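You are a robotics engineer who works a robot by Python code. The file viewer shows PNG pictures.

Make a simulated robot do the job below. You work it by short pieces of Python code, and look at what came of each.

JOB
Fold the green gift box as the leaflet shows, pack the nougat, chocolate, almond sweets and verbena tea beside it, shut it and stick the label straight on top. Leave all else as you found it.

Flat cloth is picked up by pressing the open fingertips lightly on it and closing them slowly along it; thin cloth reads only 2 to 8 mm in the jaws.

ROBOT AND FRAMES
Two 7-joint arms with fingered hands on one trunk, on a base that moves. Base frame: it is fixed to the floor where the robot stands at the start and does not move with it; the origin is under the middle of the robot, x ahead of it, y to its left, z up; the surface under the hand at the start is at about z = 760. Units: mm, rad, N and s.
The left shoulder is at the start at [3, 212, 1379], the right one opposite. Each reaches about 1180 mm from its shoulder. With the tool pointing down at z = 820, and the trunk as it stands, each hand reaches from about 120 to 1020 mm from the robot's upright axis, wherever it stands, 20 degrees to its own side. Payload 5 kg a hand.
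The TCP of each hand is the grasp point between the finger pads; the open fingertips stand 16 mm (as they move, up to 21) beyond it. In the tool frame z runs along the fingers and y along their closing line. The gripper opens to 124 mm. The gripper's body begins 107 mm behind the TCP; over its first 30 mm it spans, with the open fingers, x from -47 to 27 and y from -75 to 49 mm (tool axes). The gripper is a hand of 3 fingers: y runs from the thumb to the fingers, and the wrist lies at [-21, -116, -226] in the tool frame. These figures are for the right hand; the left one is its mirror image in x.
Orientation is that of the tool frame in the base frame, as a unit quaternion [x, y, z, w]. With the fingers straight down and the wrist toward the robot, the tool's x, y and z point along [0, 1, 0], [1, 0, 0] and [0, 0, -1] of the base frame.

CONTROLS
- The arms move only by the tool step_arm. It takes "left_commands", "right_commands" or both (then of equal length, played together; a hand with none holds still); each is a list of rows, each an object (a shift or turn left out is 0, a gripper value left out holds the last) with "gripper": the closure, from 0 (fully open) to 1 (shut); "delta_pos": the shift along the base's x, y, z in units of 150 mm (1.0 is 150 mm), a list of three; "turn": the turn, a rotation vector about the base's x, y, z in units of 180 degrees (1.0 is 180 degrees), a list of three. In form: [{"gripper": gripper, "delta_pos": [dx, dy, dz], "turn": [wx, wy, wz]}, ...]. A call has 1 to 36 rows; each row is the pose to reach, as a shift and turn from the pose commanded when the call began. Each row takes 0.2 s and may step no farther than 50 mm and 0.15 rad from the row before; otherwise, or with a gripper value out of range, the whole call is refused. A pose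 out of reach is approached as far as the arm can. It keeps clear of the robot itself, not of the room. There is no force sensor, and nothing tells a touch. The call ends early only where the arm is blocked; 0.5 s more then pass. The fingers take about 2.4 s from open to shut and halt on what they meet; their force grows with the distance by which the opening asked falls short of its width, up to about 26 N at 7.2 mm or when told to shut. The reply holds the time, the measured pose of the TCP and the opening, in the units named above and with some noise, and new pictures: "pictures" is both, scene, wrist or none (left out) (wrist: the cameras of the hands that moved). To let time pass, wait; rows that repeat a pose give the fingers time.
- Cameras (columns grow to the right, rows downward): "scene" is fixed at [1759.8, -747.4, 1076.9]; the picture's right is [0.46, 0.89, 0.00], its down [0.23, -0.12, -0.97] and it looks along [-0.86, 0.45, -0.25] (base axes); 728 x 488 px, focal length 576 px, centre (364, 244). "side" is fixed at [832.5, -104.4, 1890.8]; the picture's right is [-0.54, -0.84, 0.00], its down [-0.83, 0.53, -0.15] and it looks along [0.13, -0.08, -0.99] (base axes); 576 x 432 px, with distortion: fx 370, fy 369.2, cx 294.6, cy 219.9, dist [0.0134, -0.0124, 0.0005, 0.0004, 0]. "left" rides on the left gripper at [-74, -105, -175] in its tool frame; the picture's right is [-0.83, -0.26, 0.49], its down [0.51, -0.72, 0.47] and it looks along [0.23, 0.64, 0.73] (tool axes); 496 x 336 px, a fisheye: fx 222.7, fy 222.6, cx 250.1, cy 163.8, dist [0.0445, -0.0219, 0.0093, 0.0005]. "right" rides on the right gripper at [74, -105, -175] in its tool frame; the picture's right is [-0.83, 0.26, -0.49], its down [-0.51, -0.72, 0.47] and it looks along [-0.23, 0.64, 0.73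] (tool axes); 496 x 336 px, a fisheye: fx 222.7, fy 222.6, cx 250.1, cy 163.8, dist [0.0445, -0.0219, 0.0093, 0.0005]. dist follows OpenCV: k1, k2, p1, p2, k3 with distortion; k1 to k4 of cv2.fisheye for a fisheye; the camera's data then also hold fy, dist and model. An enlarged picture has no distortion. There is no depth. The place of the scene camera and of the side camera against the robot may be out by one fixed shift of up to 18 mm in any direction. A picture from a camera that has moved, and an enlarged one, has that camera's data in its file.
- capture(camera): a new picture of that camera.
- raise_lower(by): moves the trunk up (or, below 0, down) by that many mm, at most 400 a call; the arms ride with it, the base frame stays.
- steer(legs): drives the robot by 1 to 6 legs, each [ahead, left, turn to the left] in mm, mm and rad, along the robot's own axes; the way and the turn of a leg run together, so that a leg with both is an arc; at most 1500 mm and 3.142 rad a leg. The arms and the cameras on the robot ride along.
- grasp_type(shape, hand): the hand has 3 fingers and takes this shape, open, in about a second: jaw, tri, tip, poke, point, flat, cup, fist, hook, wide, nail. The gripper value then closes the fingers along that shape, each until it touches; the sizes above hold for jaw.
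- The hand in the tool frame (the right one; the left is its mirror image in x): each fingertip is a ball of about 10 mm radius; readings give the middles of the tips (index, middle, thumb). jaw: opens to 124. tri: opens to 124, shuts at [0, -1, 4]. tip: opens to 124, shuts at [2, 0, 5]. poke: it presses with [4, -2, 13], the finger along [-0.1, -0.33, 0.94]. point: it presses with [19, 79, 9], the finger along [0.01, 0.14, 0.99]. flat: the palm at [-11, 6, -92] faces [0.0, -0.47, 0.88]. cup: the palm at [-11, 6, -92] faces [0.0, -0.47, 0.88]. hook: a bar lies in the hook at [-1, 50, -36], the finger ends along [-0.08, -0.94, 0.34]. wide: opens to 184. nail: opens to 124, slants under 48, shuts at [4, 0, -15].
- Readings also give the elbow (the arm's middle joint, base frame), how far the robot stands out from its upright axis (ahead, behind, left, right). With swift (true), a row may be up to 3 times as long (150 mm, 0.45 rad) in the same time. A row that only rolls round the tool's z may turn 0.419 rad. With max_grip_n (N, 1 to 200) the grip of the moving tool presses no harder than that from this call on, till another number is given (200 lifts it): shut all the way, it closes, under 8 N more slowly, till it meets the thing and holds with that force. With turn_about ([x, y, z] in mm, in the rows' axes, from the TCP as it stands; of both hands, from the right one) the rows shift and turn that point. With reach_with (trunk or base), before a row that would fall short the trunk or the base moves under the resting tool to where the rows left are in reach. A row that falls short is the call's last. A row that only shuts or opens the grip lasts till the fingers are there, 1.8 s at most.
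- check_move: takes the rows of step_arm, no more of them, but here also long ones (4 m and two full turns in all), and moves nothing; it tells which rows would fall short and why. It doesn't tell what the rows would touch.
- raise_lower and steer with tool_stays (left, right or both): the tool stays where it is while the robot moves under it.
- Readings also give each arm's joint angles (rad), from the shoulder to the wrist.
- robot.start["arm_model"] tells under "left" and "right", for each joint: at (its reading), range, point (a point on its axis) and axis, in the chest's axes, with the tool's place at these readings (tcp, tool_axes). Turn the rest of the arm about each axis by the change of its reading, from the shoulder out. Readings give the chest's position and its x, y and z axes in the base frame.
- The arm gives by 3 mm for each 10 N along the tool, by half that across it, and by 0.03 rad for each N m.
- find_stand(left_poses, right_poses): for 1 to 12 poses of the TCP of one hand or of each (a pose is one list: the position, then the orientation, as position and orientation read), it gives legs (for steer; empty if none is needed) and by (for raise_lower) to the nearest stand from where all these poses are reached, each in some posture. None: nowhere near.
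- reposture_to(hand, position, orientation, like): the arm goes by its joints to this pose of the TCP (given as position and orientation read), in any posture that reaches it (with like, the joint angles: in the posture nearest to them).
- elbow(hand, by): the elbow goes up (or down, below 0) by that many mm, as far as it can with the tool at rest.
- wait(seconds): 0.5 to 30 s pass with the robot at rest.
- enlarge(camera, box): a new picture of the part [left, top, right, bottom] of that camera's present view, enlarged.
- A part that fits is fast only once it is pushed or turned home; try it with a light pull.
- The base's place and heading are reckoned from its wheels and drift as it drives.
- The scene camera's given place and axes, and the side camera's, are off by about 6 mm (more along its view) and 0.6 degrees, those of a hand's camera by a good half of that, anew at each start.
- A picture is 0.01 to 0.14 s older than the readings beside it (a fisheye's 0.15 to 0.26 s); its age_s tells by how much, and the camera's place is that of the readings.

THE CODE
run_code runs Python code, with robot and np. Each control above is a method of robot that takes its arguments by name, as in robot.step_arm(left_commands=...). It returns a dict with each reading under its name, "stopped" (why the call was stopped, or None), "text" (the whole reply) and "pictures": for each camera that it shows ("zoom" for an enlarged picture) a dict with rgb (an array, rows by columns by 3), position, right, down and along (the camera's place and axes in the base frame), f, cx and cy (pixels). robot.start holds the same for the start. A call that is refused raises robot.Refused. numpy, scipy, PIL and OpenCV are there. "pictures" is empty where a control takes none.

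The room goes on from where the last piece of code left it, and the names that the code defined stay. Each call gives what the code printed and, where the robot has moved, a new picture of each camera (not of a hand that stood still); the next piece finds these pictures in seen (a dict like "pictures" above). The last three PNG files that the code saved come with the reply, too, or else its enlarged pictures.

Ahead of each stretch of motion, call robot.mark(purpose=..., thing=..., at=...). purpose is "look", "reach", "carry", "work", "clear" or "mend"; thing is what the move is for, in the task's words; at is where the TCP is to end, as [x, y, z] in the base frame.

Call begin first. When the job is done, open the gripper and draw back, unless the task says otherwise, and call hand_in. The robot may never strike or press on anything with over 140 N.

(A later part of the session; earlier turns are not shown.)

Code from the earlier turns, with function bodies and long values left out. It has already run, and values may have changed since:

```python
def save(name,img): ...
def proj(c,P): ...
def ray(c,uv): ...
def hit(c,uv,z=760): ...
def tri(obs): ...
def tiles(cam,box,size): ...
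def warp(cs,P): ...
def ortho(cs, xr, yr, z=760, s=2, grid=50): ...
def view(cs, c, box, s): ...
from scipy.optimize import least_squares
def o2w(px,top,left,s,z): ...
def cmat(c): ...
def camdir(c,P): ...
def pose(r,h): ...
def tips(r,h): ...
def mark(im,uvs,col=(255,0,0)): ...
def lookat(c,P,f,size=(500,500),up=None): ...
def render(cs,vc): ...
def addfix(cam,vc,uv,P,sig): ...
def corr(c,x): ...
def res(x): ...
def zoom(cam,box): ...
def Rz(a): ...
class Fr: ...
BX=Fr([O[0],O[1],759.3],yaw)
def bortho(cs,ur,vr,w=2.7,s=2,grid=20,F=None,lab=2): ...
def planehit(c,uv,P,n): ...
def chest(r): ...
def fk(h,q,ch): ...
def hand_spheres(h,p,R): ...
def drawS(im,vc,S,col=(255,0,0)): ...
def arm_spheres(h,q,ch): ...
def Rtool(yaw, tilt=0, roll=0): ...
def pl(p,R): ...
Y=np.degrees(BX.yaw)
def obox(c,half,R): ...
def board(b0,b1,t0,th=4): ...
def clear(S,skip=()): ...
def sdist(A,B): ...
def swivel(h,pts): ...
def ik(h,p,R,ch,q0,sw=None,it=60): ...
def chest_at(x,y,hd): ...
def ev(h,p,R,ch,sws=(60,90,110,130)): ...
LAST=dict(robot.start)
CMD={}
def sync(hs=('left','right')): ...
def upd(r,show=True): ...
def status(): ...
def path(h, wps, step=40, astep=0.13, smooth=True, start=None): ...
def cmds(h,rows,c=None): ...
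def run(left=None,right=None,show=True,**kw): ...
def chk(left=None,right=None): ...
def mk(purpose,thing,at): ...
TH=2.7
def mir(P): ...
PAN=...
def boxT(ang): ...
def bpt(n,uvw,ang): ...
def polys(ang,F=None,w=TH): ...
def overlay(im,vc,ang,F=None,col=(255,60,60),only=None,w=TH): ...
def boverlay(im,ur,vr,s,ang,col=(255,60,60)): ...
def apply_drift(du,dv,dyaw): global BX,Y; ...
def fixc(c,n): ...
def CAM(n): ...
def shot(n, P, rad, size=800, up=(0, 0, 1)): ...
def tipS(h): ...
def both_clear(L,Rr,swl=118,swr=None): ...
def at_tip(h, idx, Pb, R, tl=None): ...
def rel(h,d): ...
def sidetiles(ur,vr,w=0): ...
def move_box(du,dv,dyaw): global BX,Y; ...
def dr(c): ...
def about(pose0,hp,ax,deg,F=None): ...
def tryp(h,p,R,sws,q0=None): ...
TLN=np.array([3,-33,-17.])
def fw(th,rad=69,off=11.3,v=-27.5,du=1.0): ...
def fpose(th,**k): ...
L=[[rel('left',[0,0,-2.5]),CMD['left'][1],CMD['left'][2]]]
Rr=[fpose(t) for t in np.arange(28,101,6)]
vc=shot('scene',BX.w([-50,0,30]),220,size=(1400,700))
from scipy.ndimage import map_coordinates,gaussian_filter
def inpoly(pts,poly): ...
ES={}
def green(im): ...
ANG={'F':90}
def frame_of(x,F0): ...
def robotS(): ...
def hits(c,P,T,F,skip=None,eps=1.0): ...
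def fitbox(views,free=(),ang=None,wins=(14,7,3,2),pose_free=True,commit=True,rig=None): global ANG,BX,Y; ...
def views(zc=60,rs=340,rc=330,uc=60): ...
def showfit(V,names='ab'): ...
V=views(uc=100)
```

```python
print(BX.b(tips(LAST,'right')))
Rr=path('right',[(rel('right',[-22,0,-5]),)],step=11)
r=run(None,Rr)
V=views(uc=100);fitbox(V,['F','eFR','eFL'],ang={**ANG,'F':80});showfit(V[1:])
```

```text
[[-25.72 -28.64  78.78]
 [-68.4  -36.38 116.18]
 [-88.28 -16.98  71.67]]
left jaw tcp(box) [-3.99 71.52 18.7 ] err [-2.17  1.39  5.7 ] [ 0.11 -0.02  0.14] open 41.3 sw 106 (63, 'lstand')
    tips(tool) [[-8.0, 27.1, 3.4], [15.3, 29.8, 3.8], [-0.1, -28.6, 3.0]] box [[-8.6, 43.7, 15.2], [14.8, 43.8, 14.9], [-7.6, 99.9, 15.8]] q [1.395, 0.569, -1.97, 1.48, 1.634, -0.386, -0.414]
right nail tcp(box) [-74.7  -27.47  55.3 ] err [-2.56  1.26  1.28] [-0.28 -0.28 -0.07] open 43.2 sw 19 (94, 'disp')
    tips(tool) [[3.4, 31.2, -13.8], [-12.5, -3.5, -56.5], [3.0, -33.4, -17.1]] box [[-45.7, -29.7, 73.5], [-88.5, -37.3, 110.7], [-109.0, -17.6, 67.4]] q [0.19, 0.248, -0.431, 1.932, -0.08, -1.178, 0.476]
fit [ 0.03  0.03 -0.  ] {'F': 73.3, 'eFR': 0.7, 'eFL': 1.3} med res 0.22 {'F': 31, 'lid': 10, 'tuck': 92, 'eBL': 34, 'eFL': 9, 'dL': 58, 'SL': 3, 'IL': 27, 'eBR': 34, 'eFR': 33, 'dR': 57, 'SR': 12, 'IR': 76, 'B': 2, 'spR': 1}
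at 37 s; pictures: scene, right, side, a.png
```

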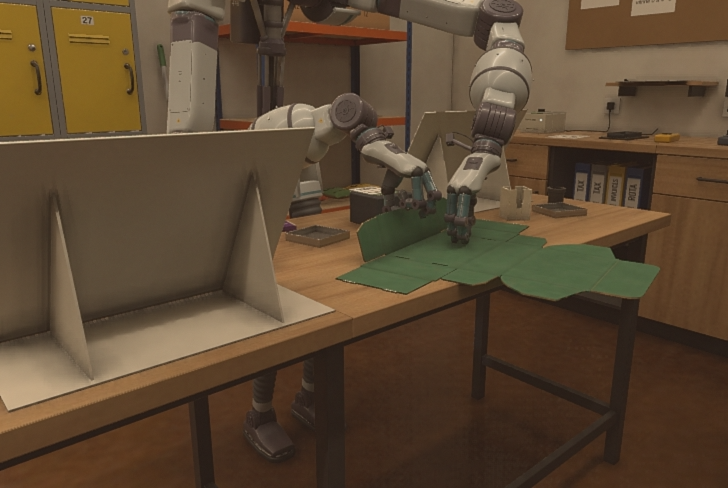

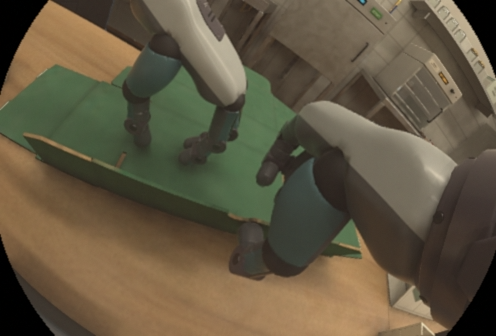

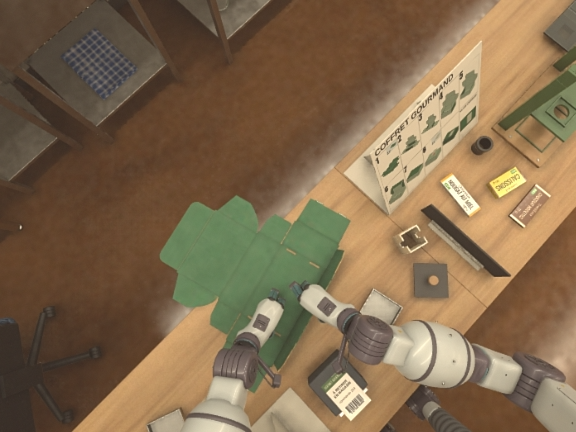

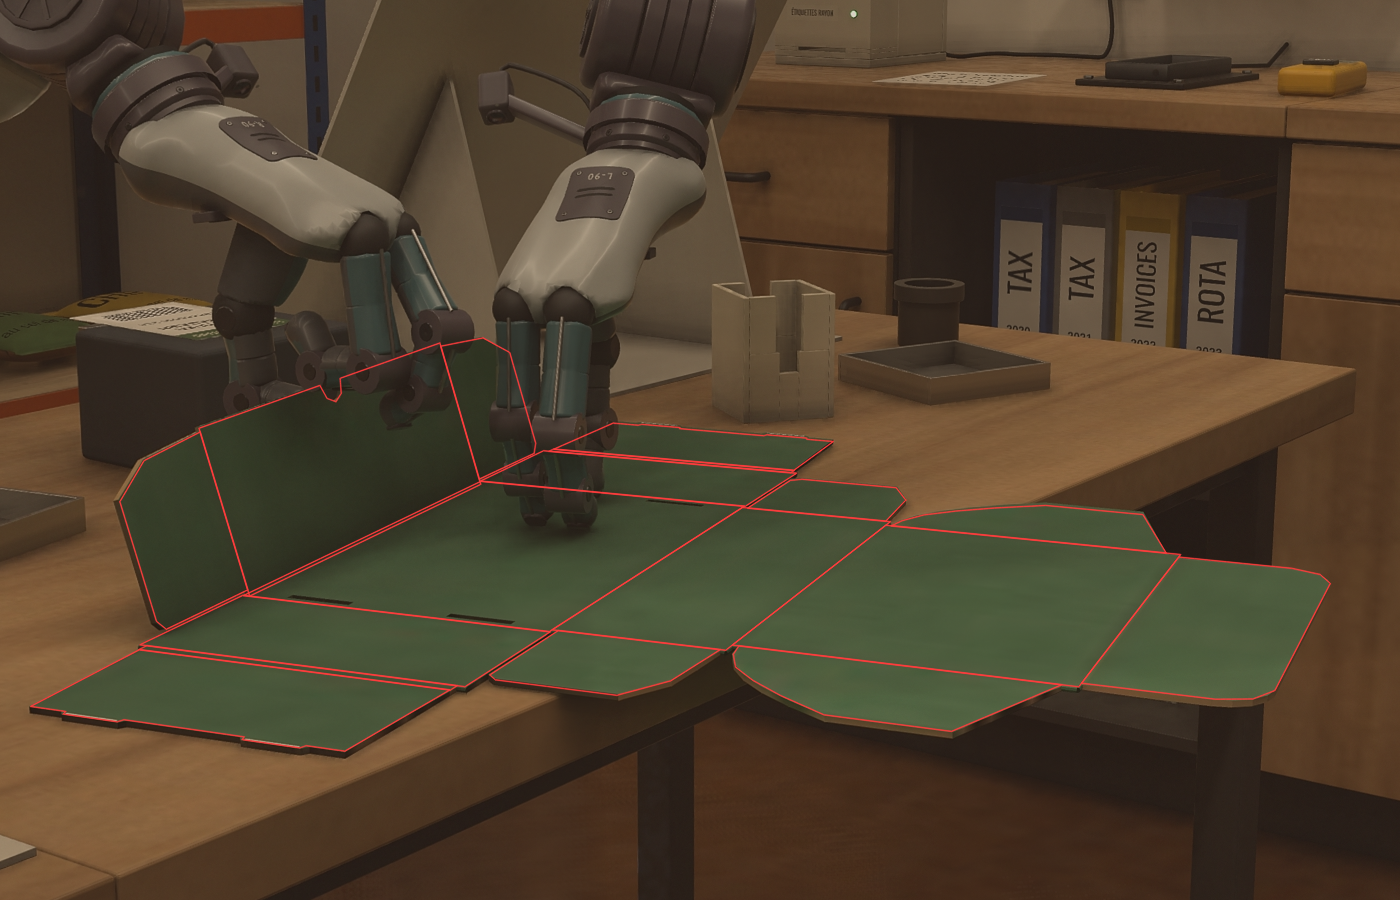

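```python
Rr=path('right',[(rel('right',[-13,0,-1]),)],step=13)
r=run(None,Rr)
V=views(uc=100);fitbox(V,['F','eFR','eFL'],ang={**ANG,'F':68});showfit(V[1:])
t=BX.b(tips(LAST,'right')[2]);a=np.radians(ANG['F']);print('gap',(-77-t[0])*np.sin(a)-(t[2]-1.35)*np.cos(a))
```

```text
left jaw tcp(box) [-4.02 71.49 18.7 ] err [-2.17  1.39  5.7 ] [ 0.11 -0.02  0.14] open 41.3 sw 106 (62, 'lstand')
    tips(tool) [[-8.0, 27.1, 3.4], [15.3, 29.8, 3.8], [-0.8, -28.9, 4.3]] box [[-8.6, 43.6, 15.2], [14.8, 43.8, 14.9], [-8.3, 100.1, 14.5]] q [1.395, 0.569, -1.972, 1.48, 1.634, -0.386, -0.414]
right nail tcp(box) [-87.48 -27.94  53.9 ] err [-2.32  0.83  0.88] [-0.08 -0.17  0.1 ] open 43.4 sw 19 (87, 'disp')
    tips(tool) [[3.4, 31.2, -13.8], [-12.5, -3.5, -56.5], [2.4, -33.0, -15.2]] box [[-58.4, -30.1, 72.0], [-101.2, -38.0, 109.3], [-121.2, -18.9, 64.2]] q [0.168, 0.255, -0.428, 1.955, -0.086, -1.178, 0.478]
fit [-0.01  0.01 -0.  ] {'F': 64.0, 'eFR': 0.6, 'eFL': 0.3} med res 0.23 {'F': 32, 'lid': 10, 'tuck': 92, 'eBL': 34, 'eFL': 13, 'dL': 58, 'SL': 3, 'IL': 28, 'eBR': 34, 'eFR': 34, 'dR': 57, 'SR': 12, 'IR': 76, 'B': 2, 'spR': 1}
gap 12.194123083913396
at 39 s; pictures: scene, right, side, a.png
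```

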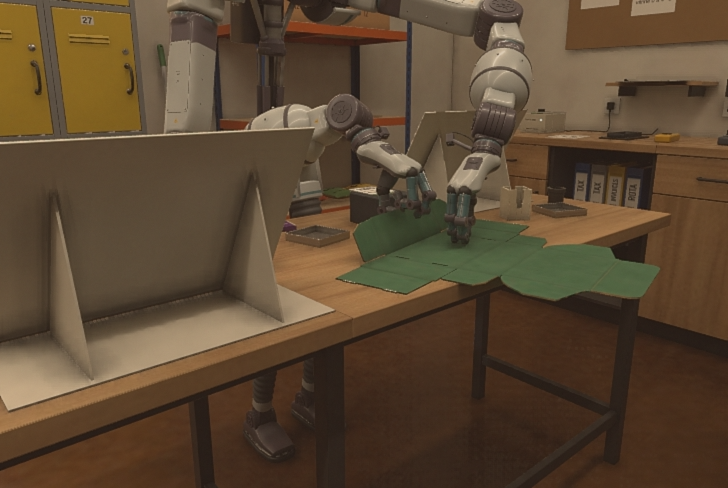

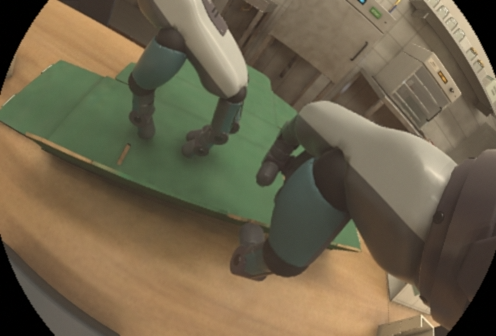

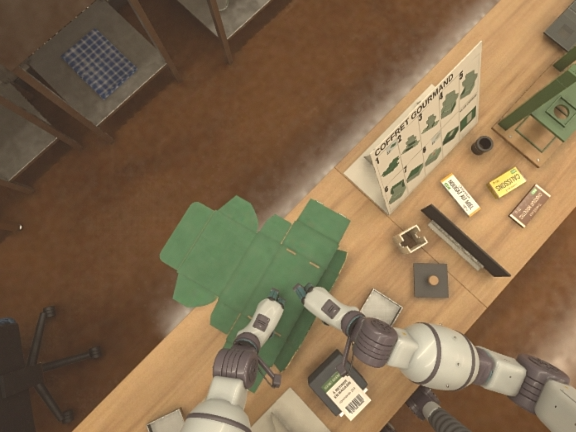

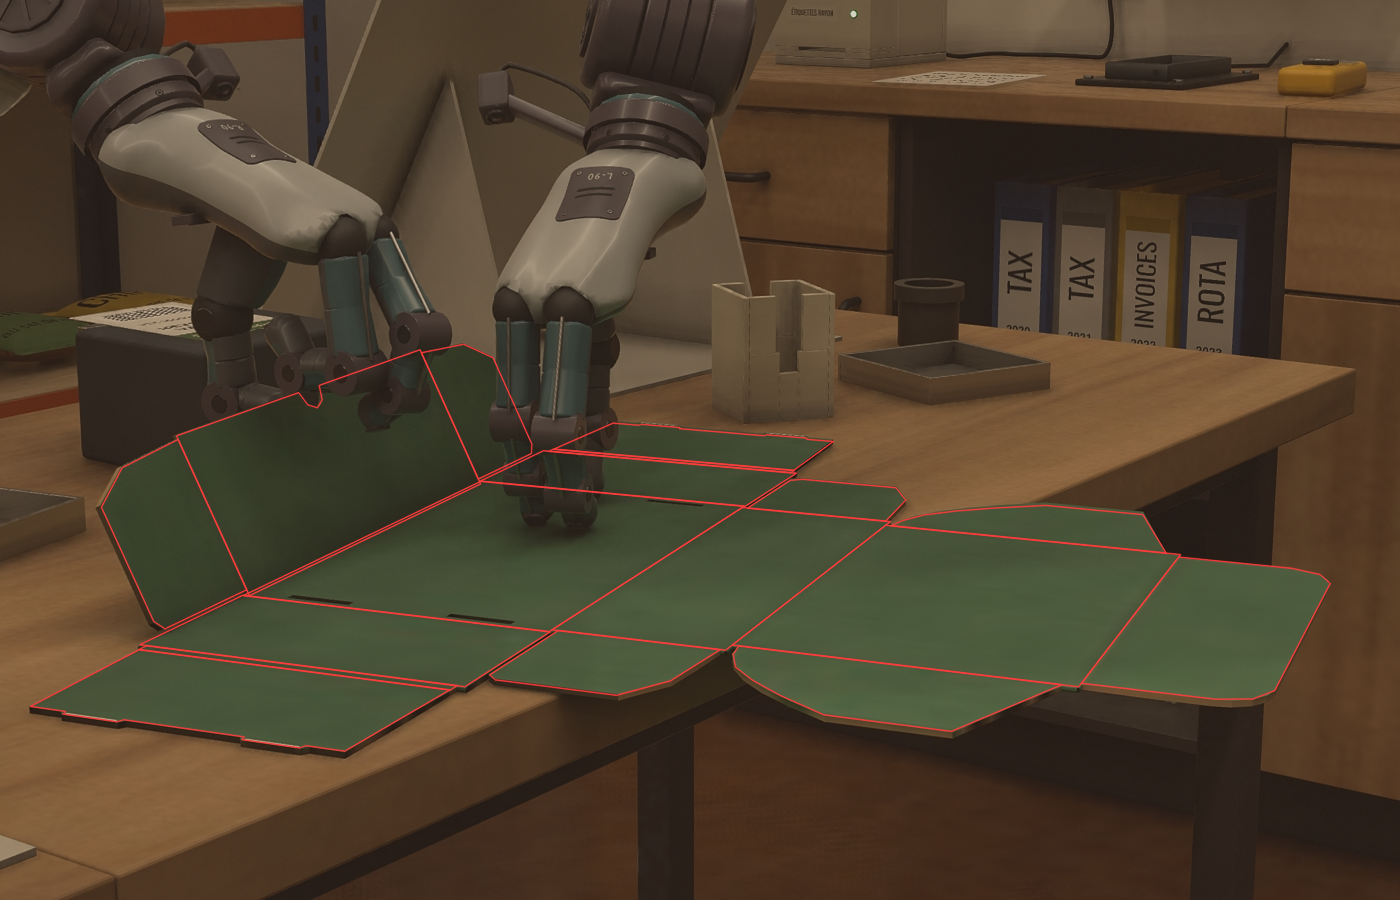

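```python
ch=chest(LAST)
TPL=np.array([-19,79,9.])
RP=Rtool(Y-82,8)
tryp('left',BX.w([25,25,3])-RP@TPL,RP,(100,106,115))
Pu=BX.w([25,25,30])-RP@TPL
print(BX.b(Pu))
L=path('left',[(rel('left',[0,0,16]),),(Pu,RP)],step=25)
mk('reach','green gift box: base',BX.w([25,25,0])-RP@TPL)
r=run(L,None,show=False)
r=robot.grasp_type(shape='point',hand='left');CMD['left'][2]=0.0;upd(r)
V=views(uc=100);fitbox(V,['F','eFR','eFL']);showfit(V[1:])
t=BX.b(tips(LAST,'right')[2]);a=np.radians(ANG['F']);print('gap',(-77-t[0])*np.sin(a)-(t[2]-1.35)*np.cos(a))
vc=shot('right',tips(LAST,'left')[0]+[0,0,40],90);save('b.png',drawS(vc['rgb'].copy(),vc,tipS('left')))
```

```text
left 100 err 0.0 [ 1.24  0.65 -1.79  1.38  1.99 -0.37 -0.92] (29, 'lstand')
    left 106 err 0.1 [ 1.31  0.63 -1.92  1.38  2.16 -0.31 -1.02] (42, 'lstand')
    left 115 err 0.0 [ 1.42  0.59 -2.1   1.38  2.54 -0.23 -1.3 ] (57, 'table')
[ 32.75 106.35  27.92]
left point tcp(box) [ 29.38 108.73  26.9 ] err [-3.37  2.38 -1.02] [-0.22 -0.15  0.11] open 0.1 sw 99 (37, 'lstand')
    tips(tool) [[-18.3, 78.6, 0.1], [13.8, -10.4, -63.9], [-22.5, 40.3, -30.9]] box [[22.2, 29.1, 38.0], [40.2, 129.9, 88.7], [12.0, 70.4, 63.2]] q [1.262, 0.691, -1.77, 1.456, 1.881, -0.38, -0.806]
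right nail tcp(box) [-86.39 -27.62  54.2 ] err [-1.24  1.17  1.18] [-0.08 -0.17  0.1 ] open 43.4 sw 19 (87, 'disp')
    tips(tool) [[3.4, 31.2, -13.8], [-12.5, -3.5, -56.5], [2.7, -33.6, -16.0]] box [[-57.4, -29.8, 72.3], [-100.1, -37.6, 109.6], [-120.8, -18.2, 65.2]] q [0.169, 0.255, -0.428, 1.957, -0.086, -1.18, 0.478]
fit [ 8.45 -0.31 -0.17] {'F': 59.0, 'eFR': 1.0, 'eFL': 0.4} med res 0.41 {'F': 36, 'lid': 8, 'tuck': 93, 'eBL': 34, 'eFL': 33, 'dL': 58, 'SL': 4, 'IL': 33, 'eBR': 34, 'eFR': 34, 'dR': 57, 'SR': 12, 'IR': 77, 'B': 2, 'spR': 1}
gap 11.744134026826423
at 42 s; pictures: scene, left, side, a.png, b.png
```

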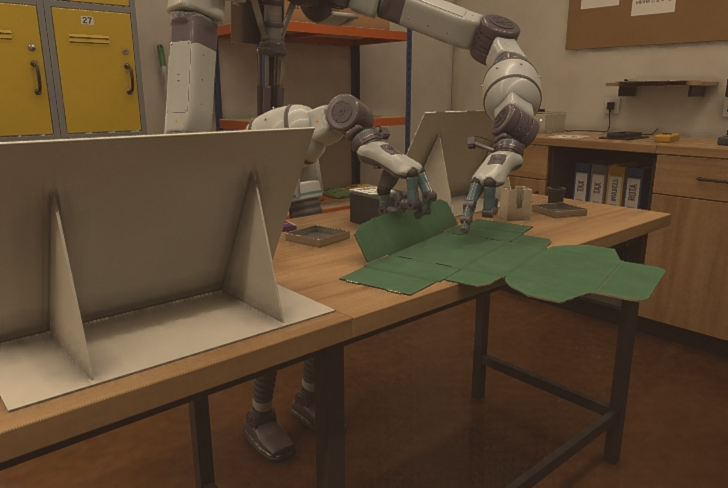

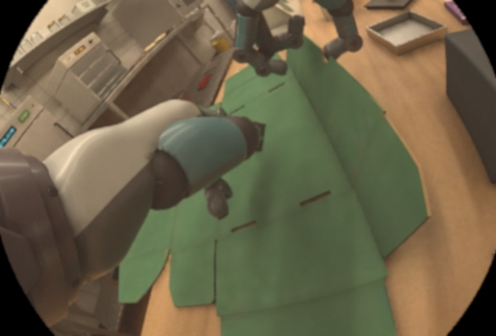

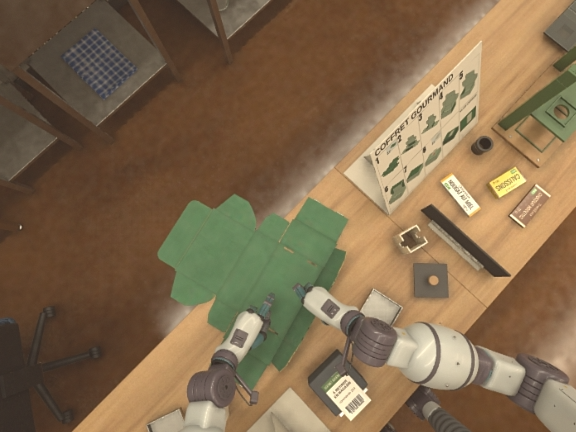

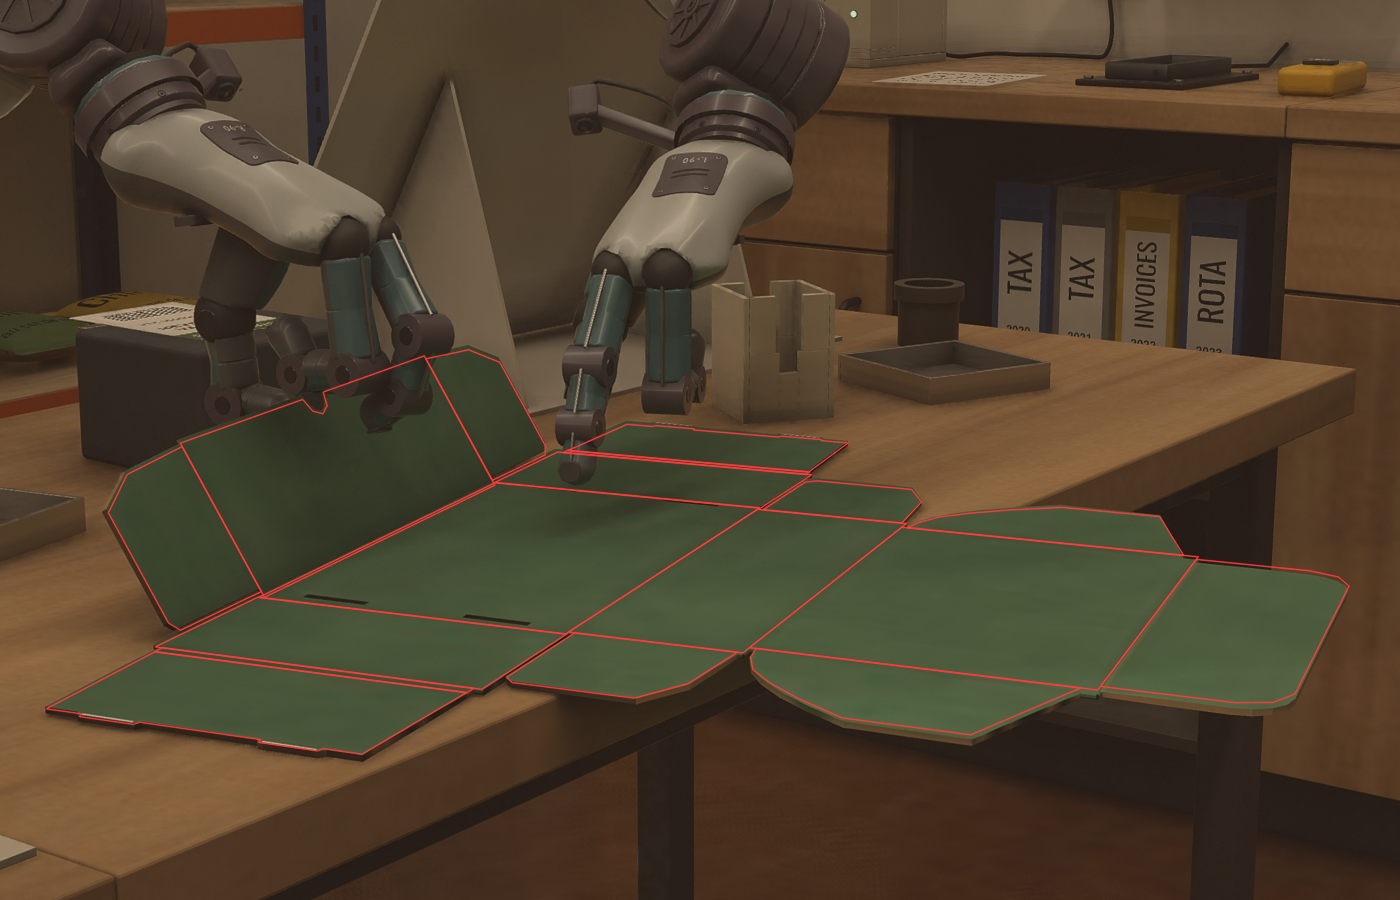

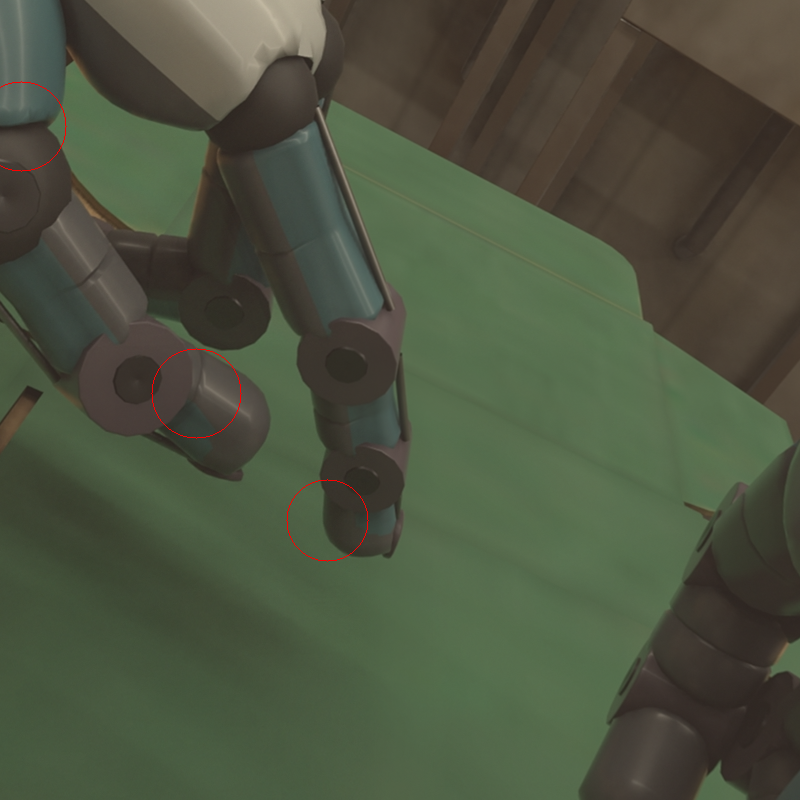

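```python
def set_swivel(h,sw):
    p,R=pose(LAST,h);ch=chest(LAST);q,e=ik(h,p,R,ch,LAST[h+'_joint angles'],sw)
    by=fk(h,q,ch)[2][3][2]-LAST[h+'_elbow'][2]
    r=robot.elbow(hand=h,by=float(by));upd(r,False);print('elbow by %.0f'%by,r['stopped'])
set_swivel('left',116);status()
TPL=np.array(LAST['left_fingertips'][0])
L=path('left',[(BX.w([18,20,16])-RP@TPL,RP),(BX.w([18,20,5])-RP@TPL,RP)],step=8)
r=run(L,None)
V=views(uc=100);fitbox(V,['F','eFR','eFL']);showfit(V[1:])
vc=shot('right',tips(LAST,'left')[0]+[0,0,30],70);save('b.png',drawS(vc['rgb'].copy(),vc,tipS('left')))
```

```text
elbow by 64 None
left point tcp(box) [ 19.68 109.26  28.7 ] err [-4.31  2.52  0.78] [-0.22 -0.15  0.11] open 0.1 sw 115 (65, 'lstand')
    tips(tool) [[-19.5, 77.0, -0.3], [13.9, -8.7, -68.8], [-22.8, 36.4, -33.2]] box [[11.3, 31.1, 40.0], [30.6, 129.5, 95.6], [1.5, 75.0, 66.7]] q [1.464, 0.627, -2.108, 1.452, 2.428, -0.22, -1.168]
right nail tcp(box) [-94.36 -27.9   54.7 ] err [-0.84  0.84  1.68] [-0.08 -0.17  0.1 ] open 43.4 sw 19 (88, 'disp')
    tips(tool) [[3.4, 31.2, -13.8], [-12.5, -3.5, -56.5], [2.7, -33.6, -16.0]] box [[-65.3, -30.0, 72.8], [-108.0, -38.0, 110.1], [-128.8, -18.6, 65.7]] q [0.168, 0.255, -0.428, 1.955, -0.086, -1.18, 0.478]
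left point tcp(box) [ 22.89 103.08  -3.1 ] err [-3.59  4.87  2.91] [-1.05 -0.23  0.25] open 0.1 sw 110 (46, 'lstand')
    tips(tool) [[-18.3, 78.4, -1.0], [13.9, -8.7, -68.8], [-22.8, 36.4, -33.2]] box [[16.1, 24.0, 10.2], [33.7, 124.3, 63.5], [4.8, 69.4, 35.4]] q [1.356, 0.616, -1.998, 1.379, 2.361, -0.257, -1.176]
right nail tcp(box) [-95.65 -27.79  53.1 ] err [-2.14  0.95  0.08] [ 0.02 -0.13  0.11] open 43.4 sw 19 (87, 'disp')
    tips(tool) [[3.4, 31.2, -13.8], [-12.5, -3.5, -56.5], [2.7, -33.6, -16.0]] box [[-66.6, -29.9, 71.2], [-109.3, -38.0, 108.5], [-130.0, -18.5, 64.2]] q [0.169, 0.255, -0.428, 1.957, -0.086, -1.18, 0.478]
fit [ 0.75 -0.8   0.23] {'F': 58.6, 'eFR': 0.6, 'eFL': -0.2} med res 0.26 {'F': 37, 'lid': 9, 'tuck': 92, 'eBL': 34, 'eFL': 33, 'dL': 58, 'SL': 4, 'IL': 26, 'eBR': 34, 'eFR': 34, 'dR': 57, 'SR': 12, 'IR': 77, 'B': 2, 'spR': 1}
at 45 s; pictures: scene, left, side, a.png, b.png
```

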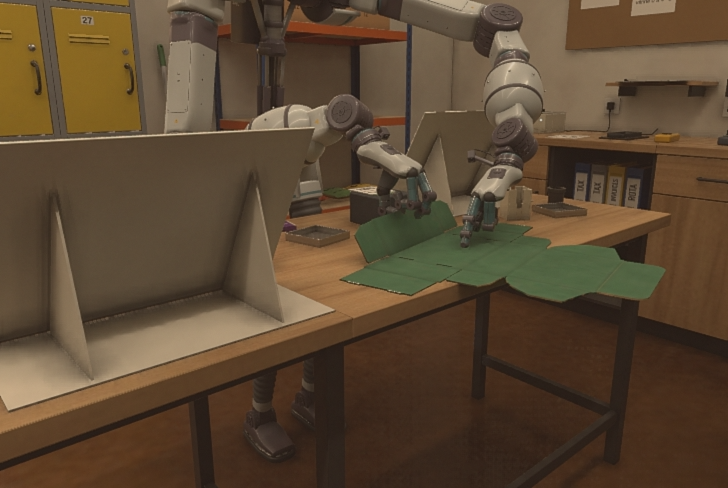

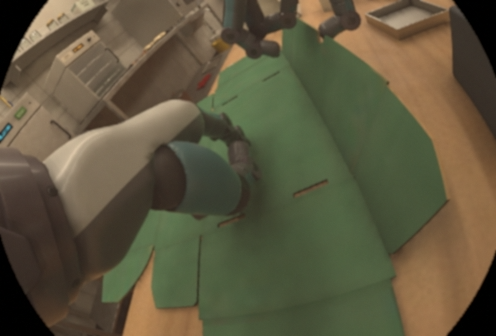

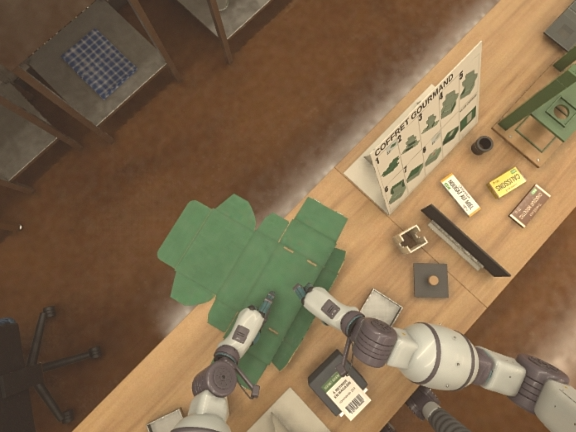

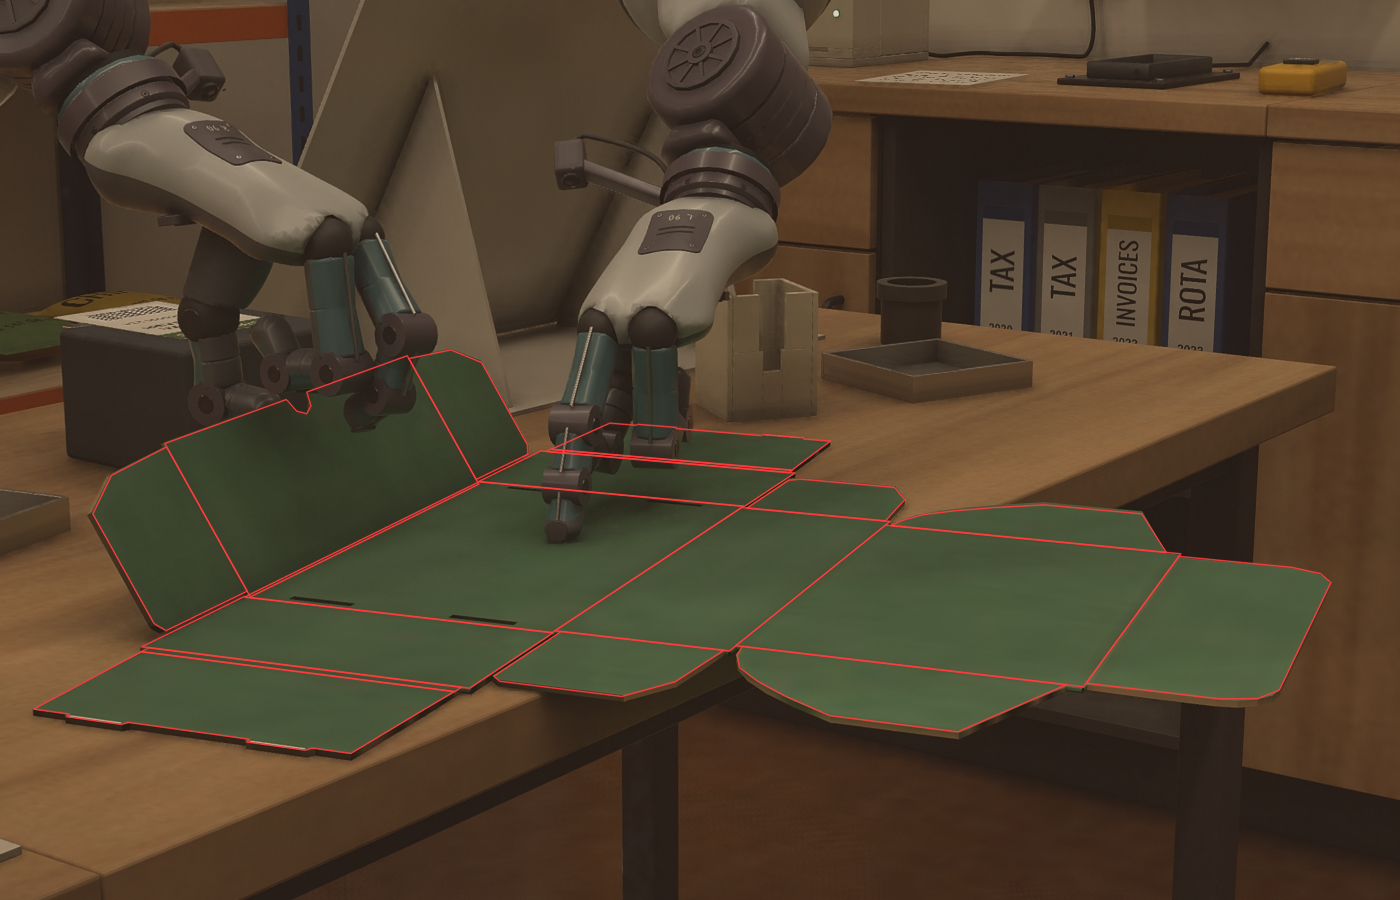

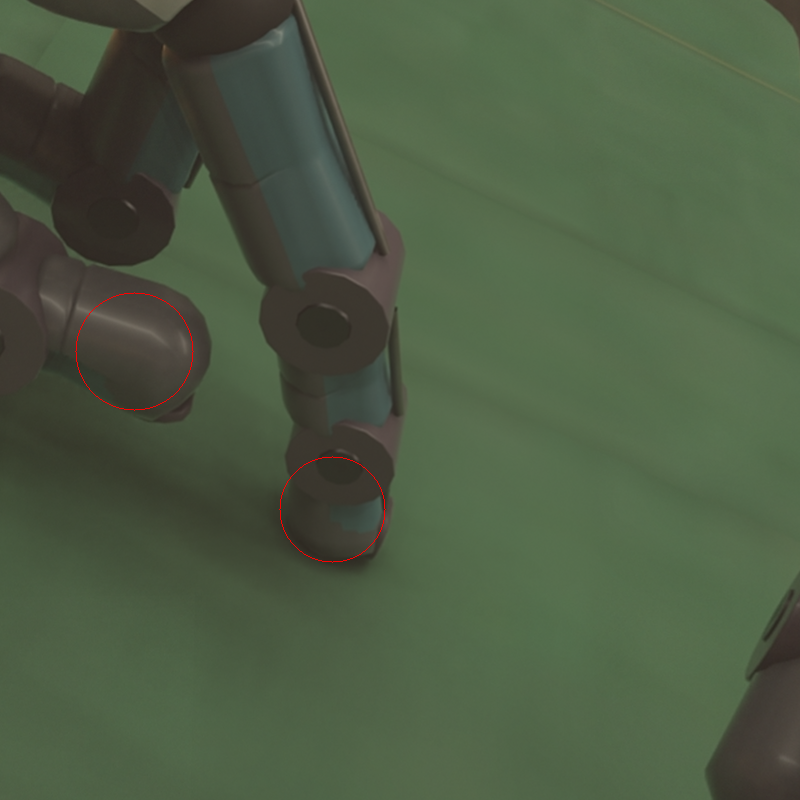

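```python
def fpose2(th,off=None,rad=70,v=-26):
    f=np.clip((th-60)/64,0,1);R=Rtool(Y-11,10-14*f)
    if off is None: off=11.5+2.3*np.clip((th-85)/25,0,1)
    return [at_tip('right',2,fw(th,rad=rad,off=off,v=v,du=2),R,TLN),R,CMD['right'][2]]
L=[[rel('left',[0,0,-3.5]),CMD['left'][1],CMD['left'][2]]]
Rr=[fpose2(58,off=16,rad=78,v=-21),fpose2(58,off=15)]+[fpose2(t) for t in np.arange(61,125,7)]
both_clear(L,Rr,swl=108)
mk('work','green gift box: front wall',Rr[-1][0])
r=run(L,Rr)
V=views(uc=100);fitbox(V,['F','eFR','eFL'],ang={**ANG,'F':118});showfit(V)
```

```text
min clear L (46, 'lstand') R (85, 'disp') between 79 ik err 0 0
left point tcp(box) [ 23.57 101.45  -3.6 ] err [-2.54  2.54  5.91] [-1.74 -0.21  0.35] open 118.6 sw 108 (42, 'lstand')
    tips(tool) [[-19.1, 78.0, -1.2], [13.9, -8.7, -68.8], [-22.8, 36.4, -33.2]] box [[15.7, 22.8, 10.8], [34.4, 123.5, 62.7], [5.4, 68.2, 35.3]] q [1.332, 0.62, -1.967, 1.37, 2.365, -0.262, -1.196]
right nail tcp(box) [-19.07 -32.7   49.1 ] err [-2.35  2.3   1.26] [ 0.18 -0.05  0.22] open 43.1 sw 23 (125, 'knob')
    tips(tool) [[3.4, 31.2, -13.8], [-12.5, -3.5, -56.5], [2.7, -33.6, -16.0]] box [[13.1, -35.4, 60.7], [-21.0, -45.2, 105.7], [-50.4, -24.0, 67.4]] q [0.436, 0.234, -0.483, 1.691, 0.115, -1.346, 0.457]
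fit [ 0.76 -0.57  0.28] {'F': 125.9, 'eFR': -1.7, 'eFL': -1.6} med res 0.25 {'base': 21, 'F': 21, 'lid': 9, 'tuck': 92, 'eBL': 34, 'eFL': 10, 'dL': 58, 'SL': 12, 'IL': 25, 'eBR': 34, 'eFR': 12, 'dR': 57, 'SR': 22, 'IR': 77, 'B': 2, 'spR': 1}
at 48 s; pictures: scene, right, left, side, a.png, b.png
```

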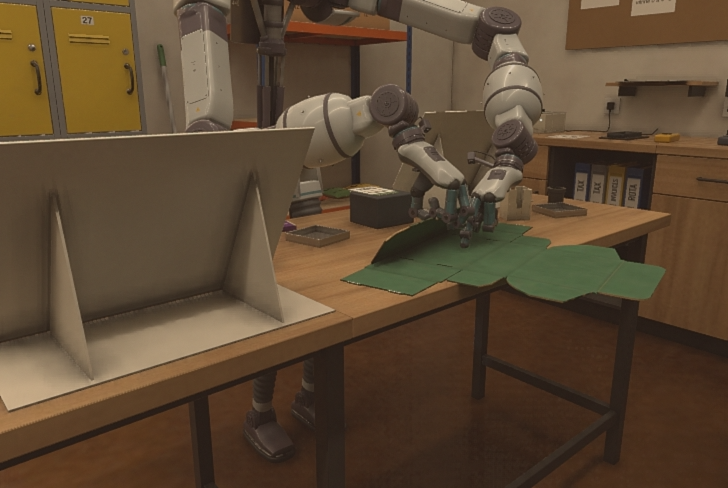

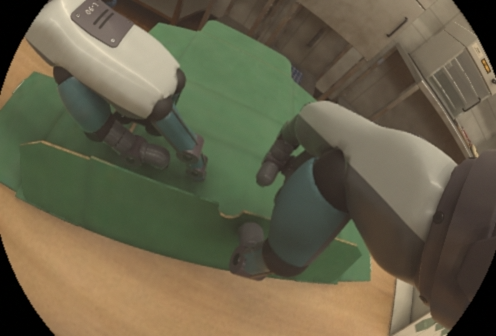

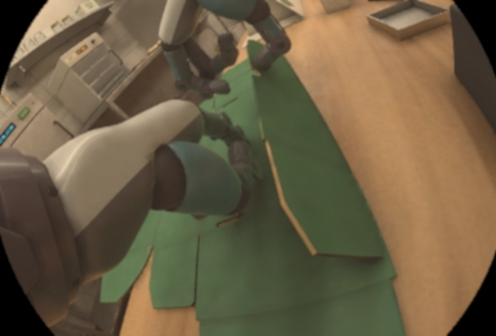

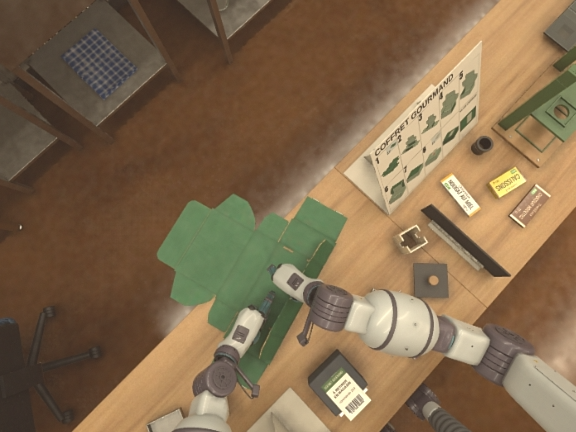

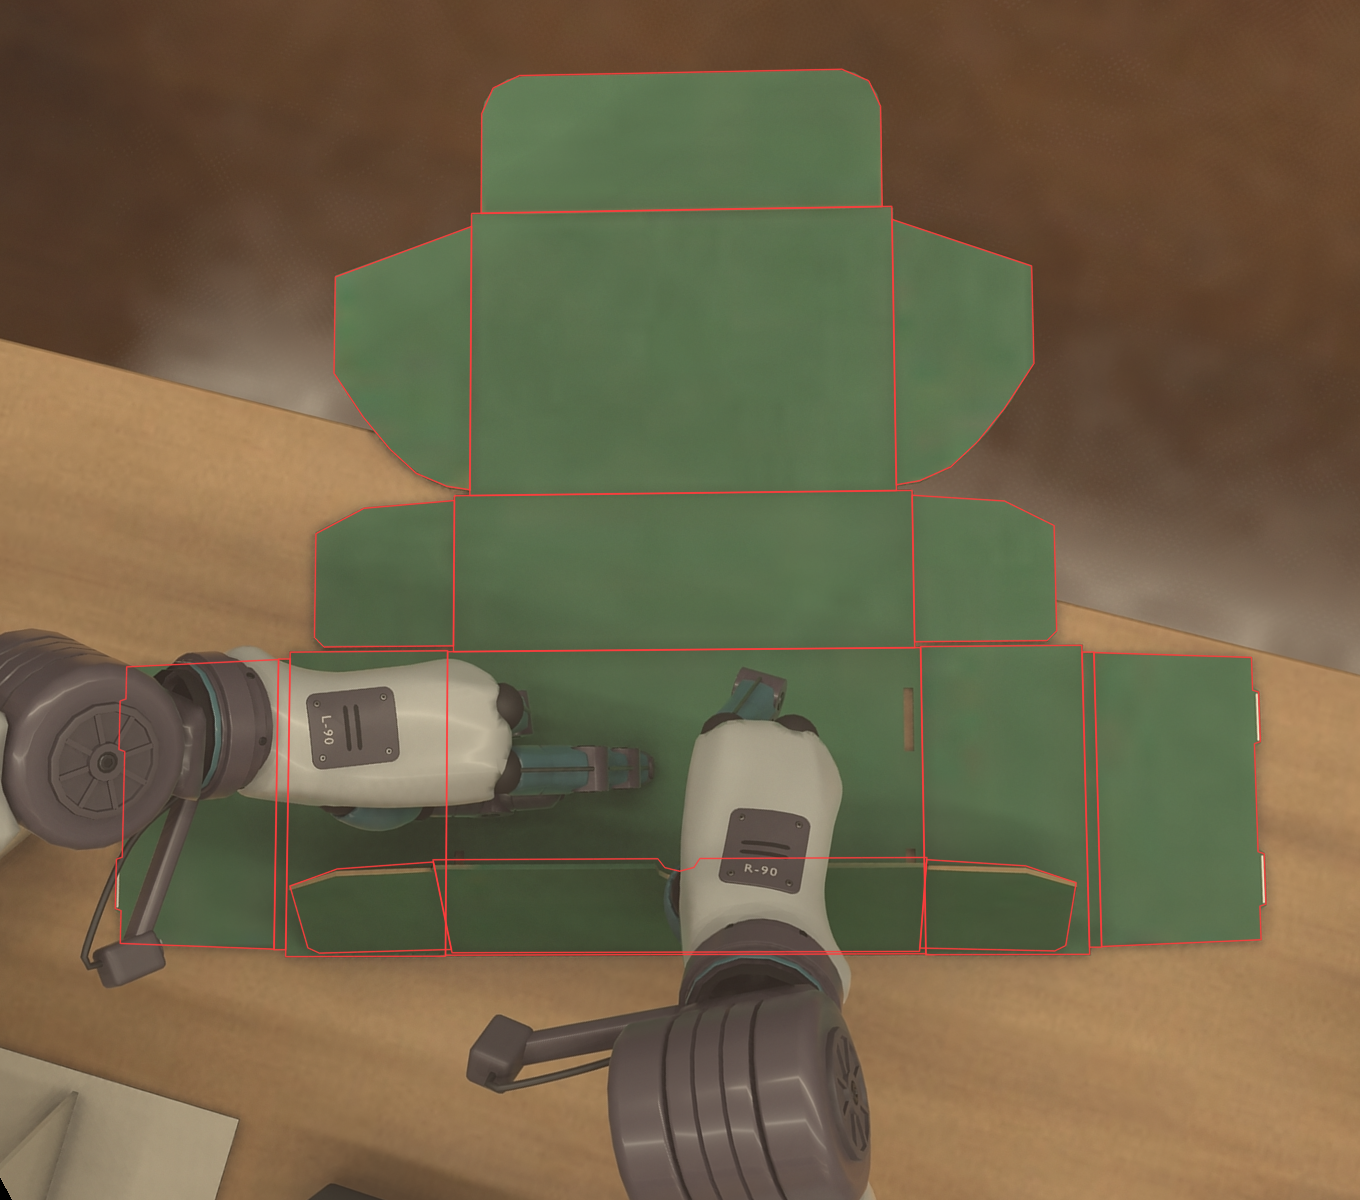

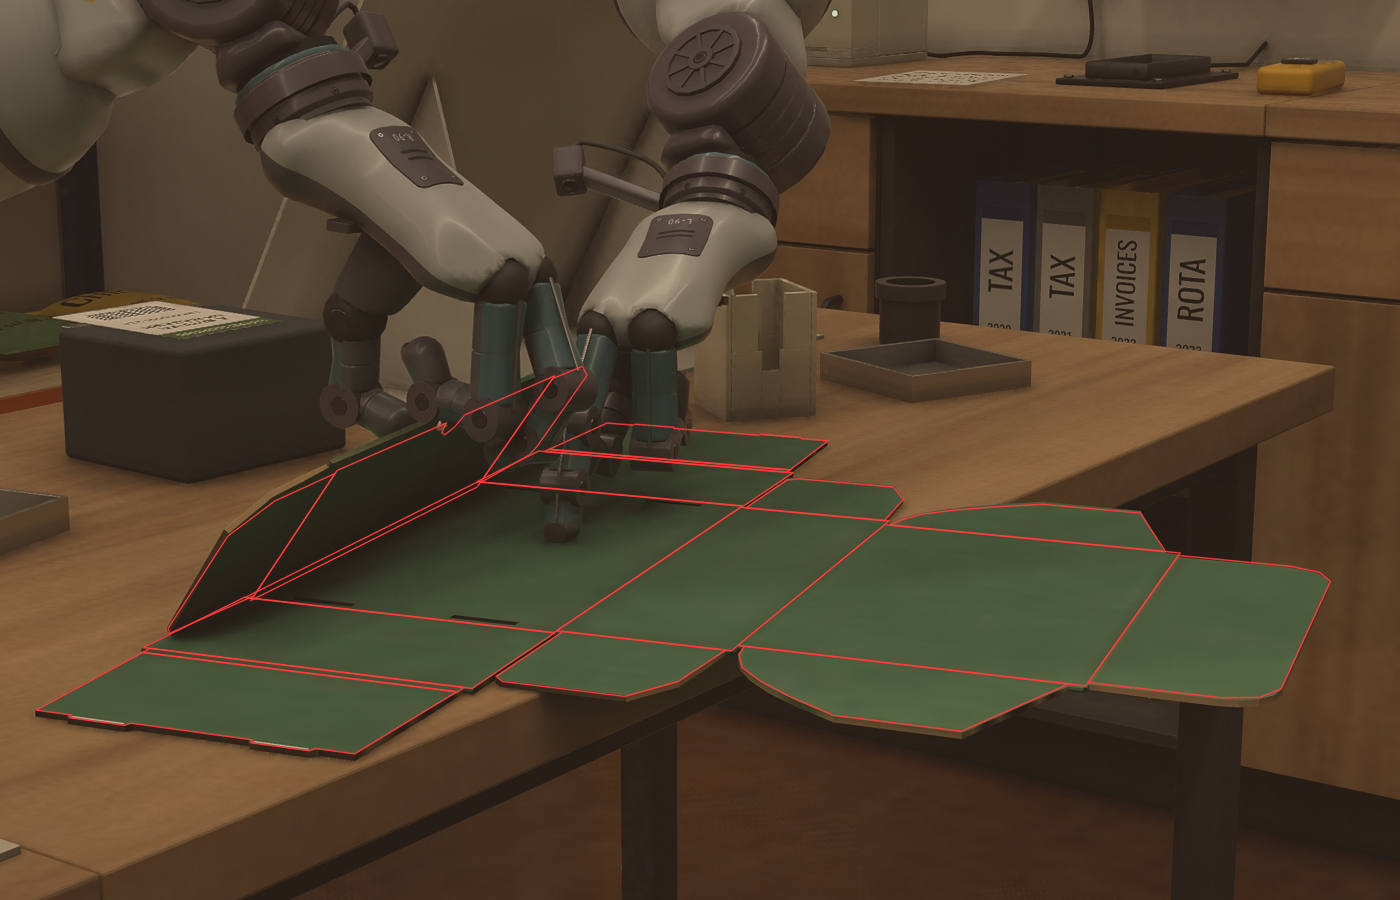

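```python
Rr=[fpose2(115),fpose2(104,rad=72),fpose2(94,rad=75),fpose2(85,rad=77),fpose2(80,rad=77)]
r=run(None,Rr)
V=views(uc=100);fitbox(V,['F','eFR','eFL'],ang={**ANG,'F':88});showfit(V[1:])
t=BX.b(tips(LAST,'right')[2]);a=np.radians(ANG['F']);print('gap',(-77-t[0])*np.sin(a)-(t[2]-1.35)*np.cos(a))
```

```text
left point tcp(box) [ 23.67 101.71  -2.2 ] err [-2.17  2.37  7.31] [-1.87 -0.18  0.39] open 0.0 sw 108 (41, 'lstand')
    tips(tool) [[-19.0, 77.5, 0.4], [13.9, -8.7, -68.8], [-22.8, 36.4, -33.2]] box [[15.6, 23.4, 10.7], [34.7, 123.8, 64.1], [5.4, 68.7, 36.8]] q [1.33, 0.621, -1.965, 1.37, 2.367, -0.264, -1.197]
right nail tcp(box) [-67.8  -35.29  62.6 ] err [-1.4   0.24  1.1 ] [-0.15  0.11 -0.06] open 43.0 sw 24 (119, 'disp')
    tips(tool) [[3.4, 31.2, -13.8], [-12.5, -3.5, -56.5], [3.0, -32.5, -16.4]] box [[-38.0, -37.6, 79.3], [-78.9, -45.7, 118.5], [-100.5, -25.8, 75.8]] q [0.279, 0.3, -0.476, 1.892, 0.005, -1.232, 0.511]
fit [-0.09 -0.02  0.01] {'F': 81.9, 'eFR': 0.6, 'eFL': -0.6} med res 0.24 {'F': 16, 'lid': 9, 'tuck': 92, 'eBL': 34, 'eFL': 25, 'dL': 58, 'SL': 4, 'IL': 26, 'eBR': 34, 'eFR': 31, 'dR': 57, 'SR': 11, 'IR': 76, 'B': 2, 'spR': 1}
gap 12.648247933538139
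at 50 s; pictures: scene, right, left, side, a.png
```

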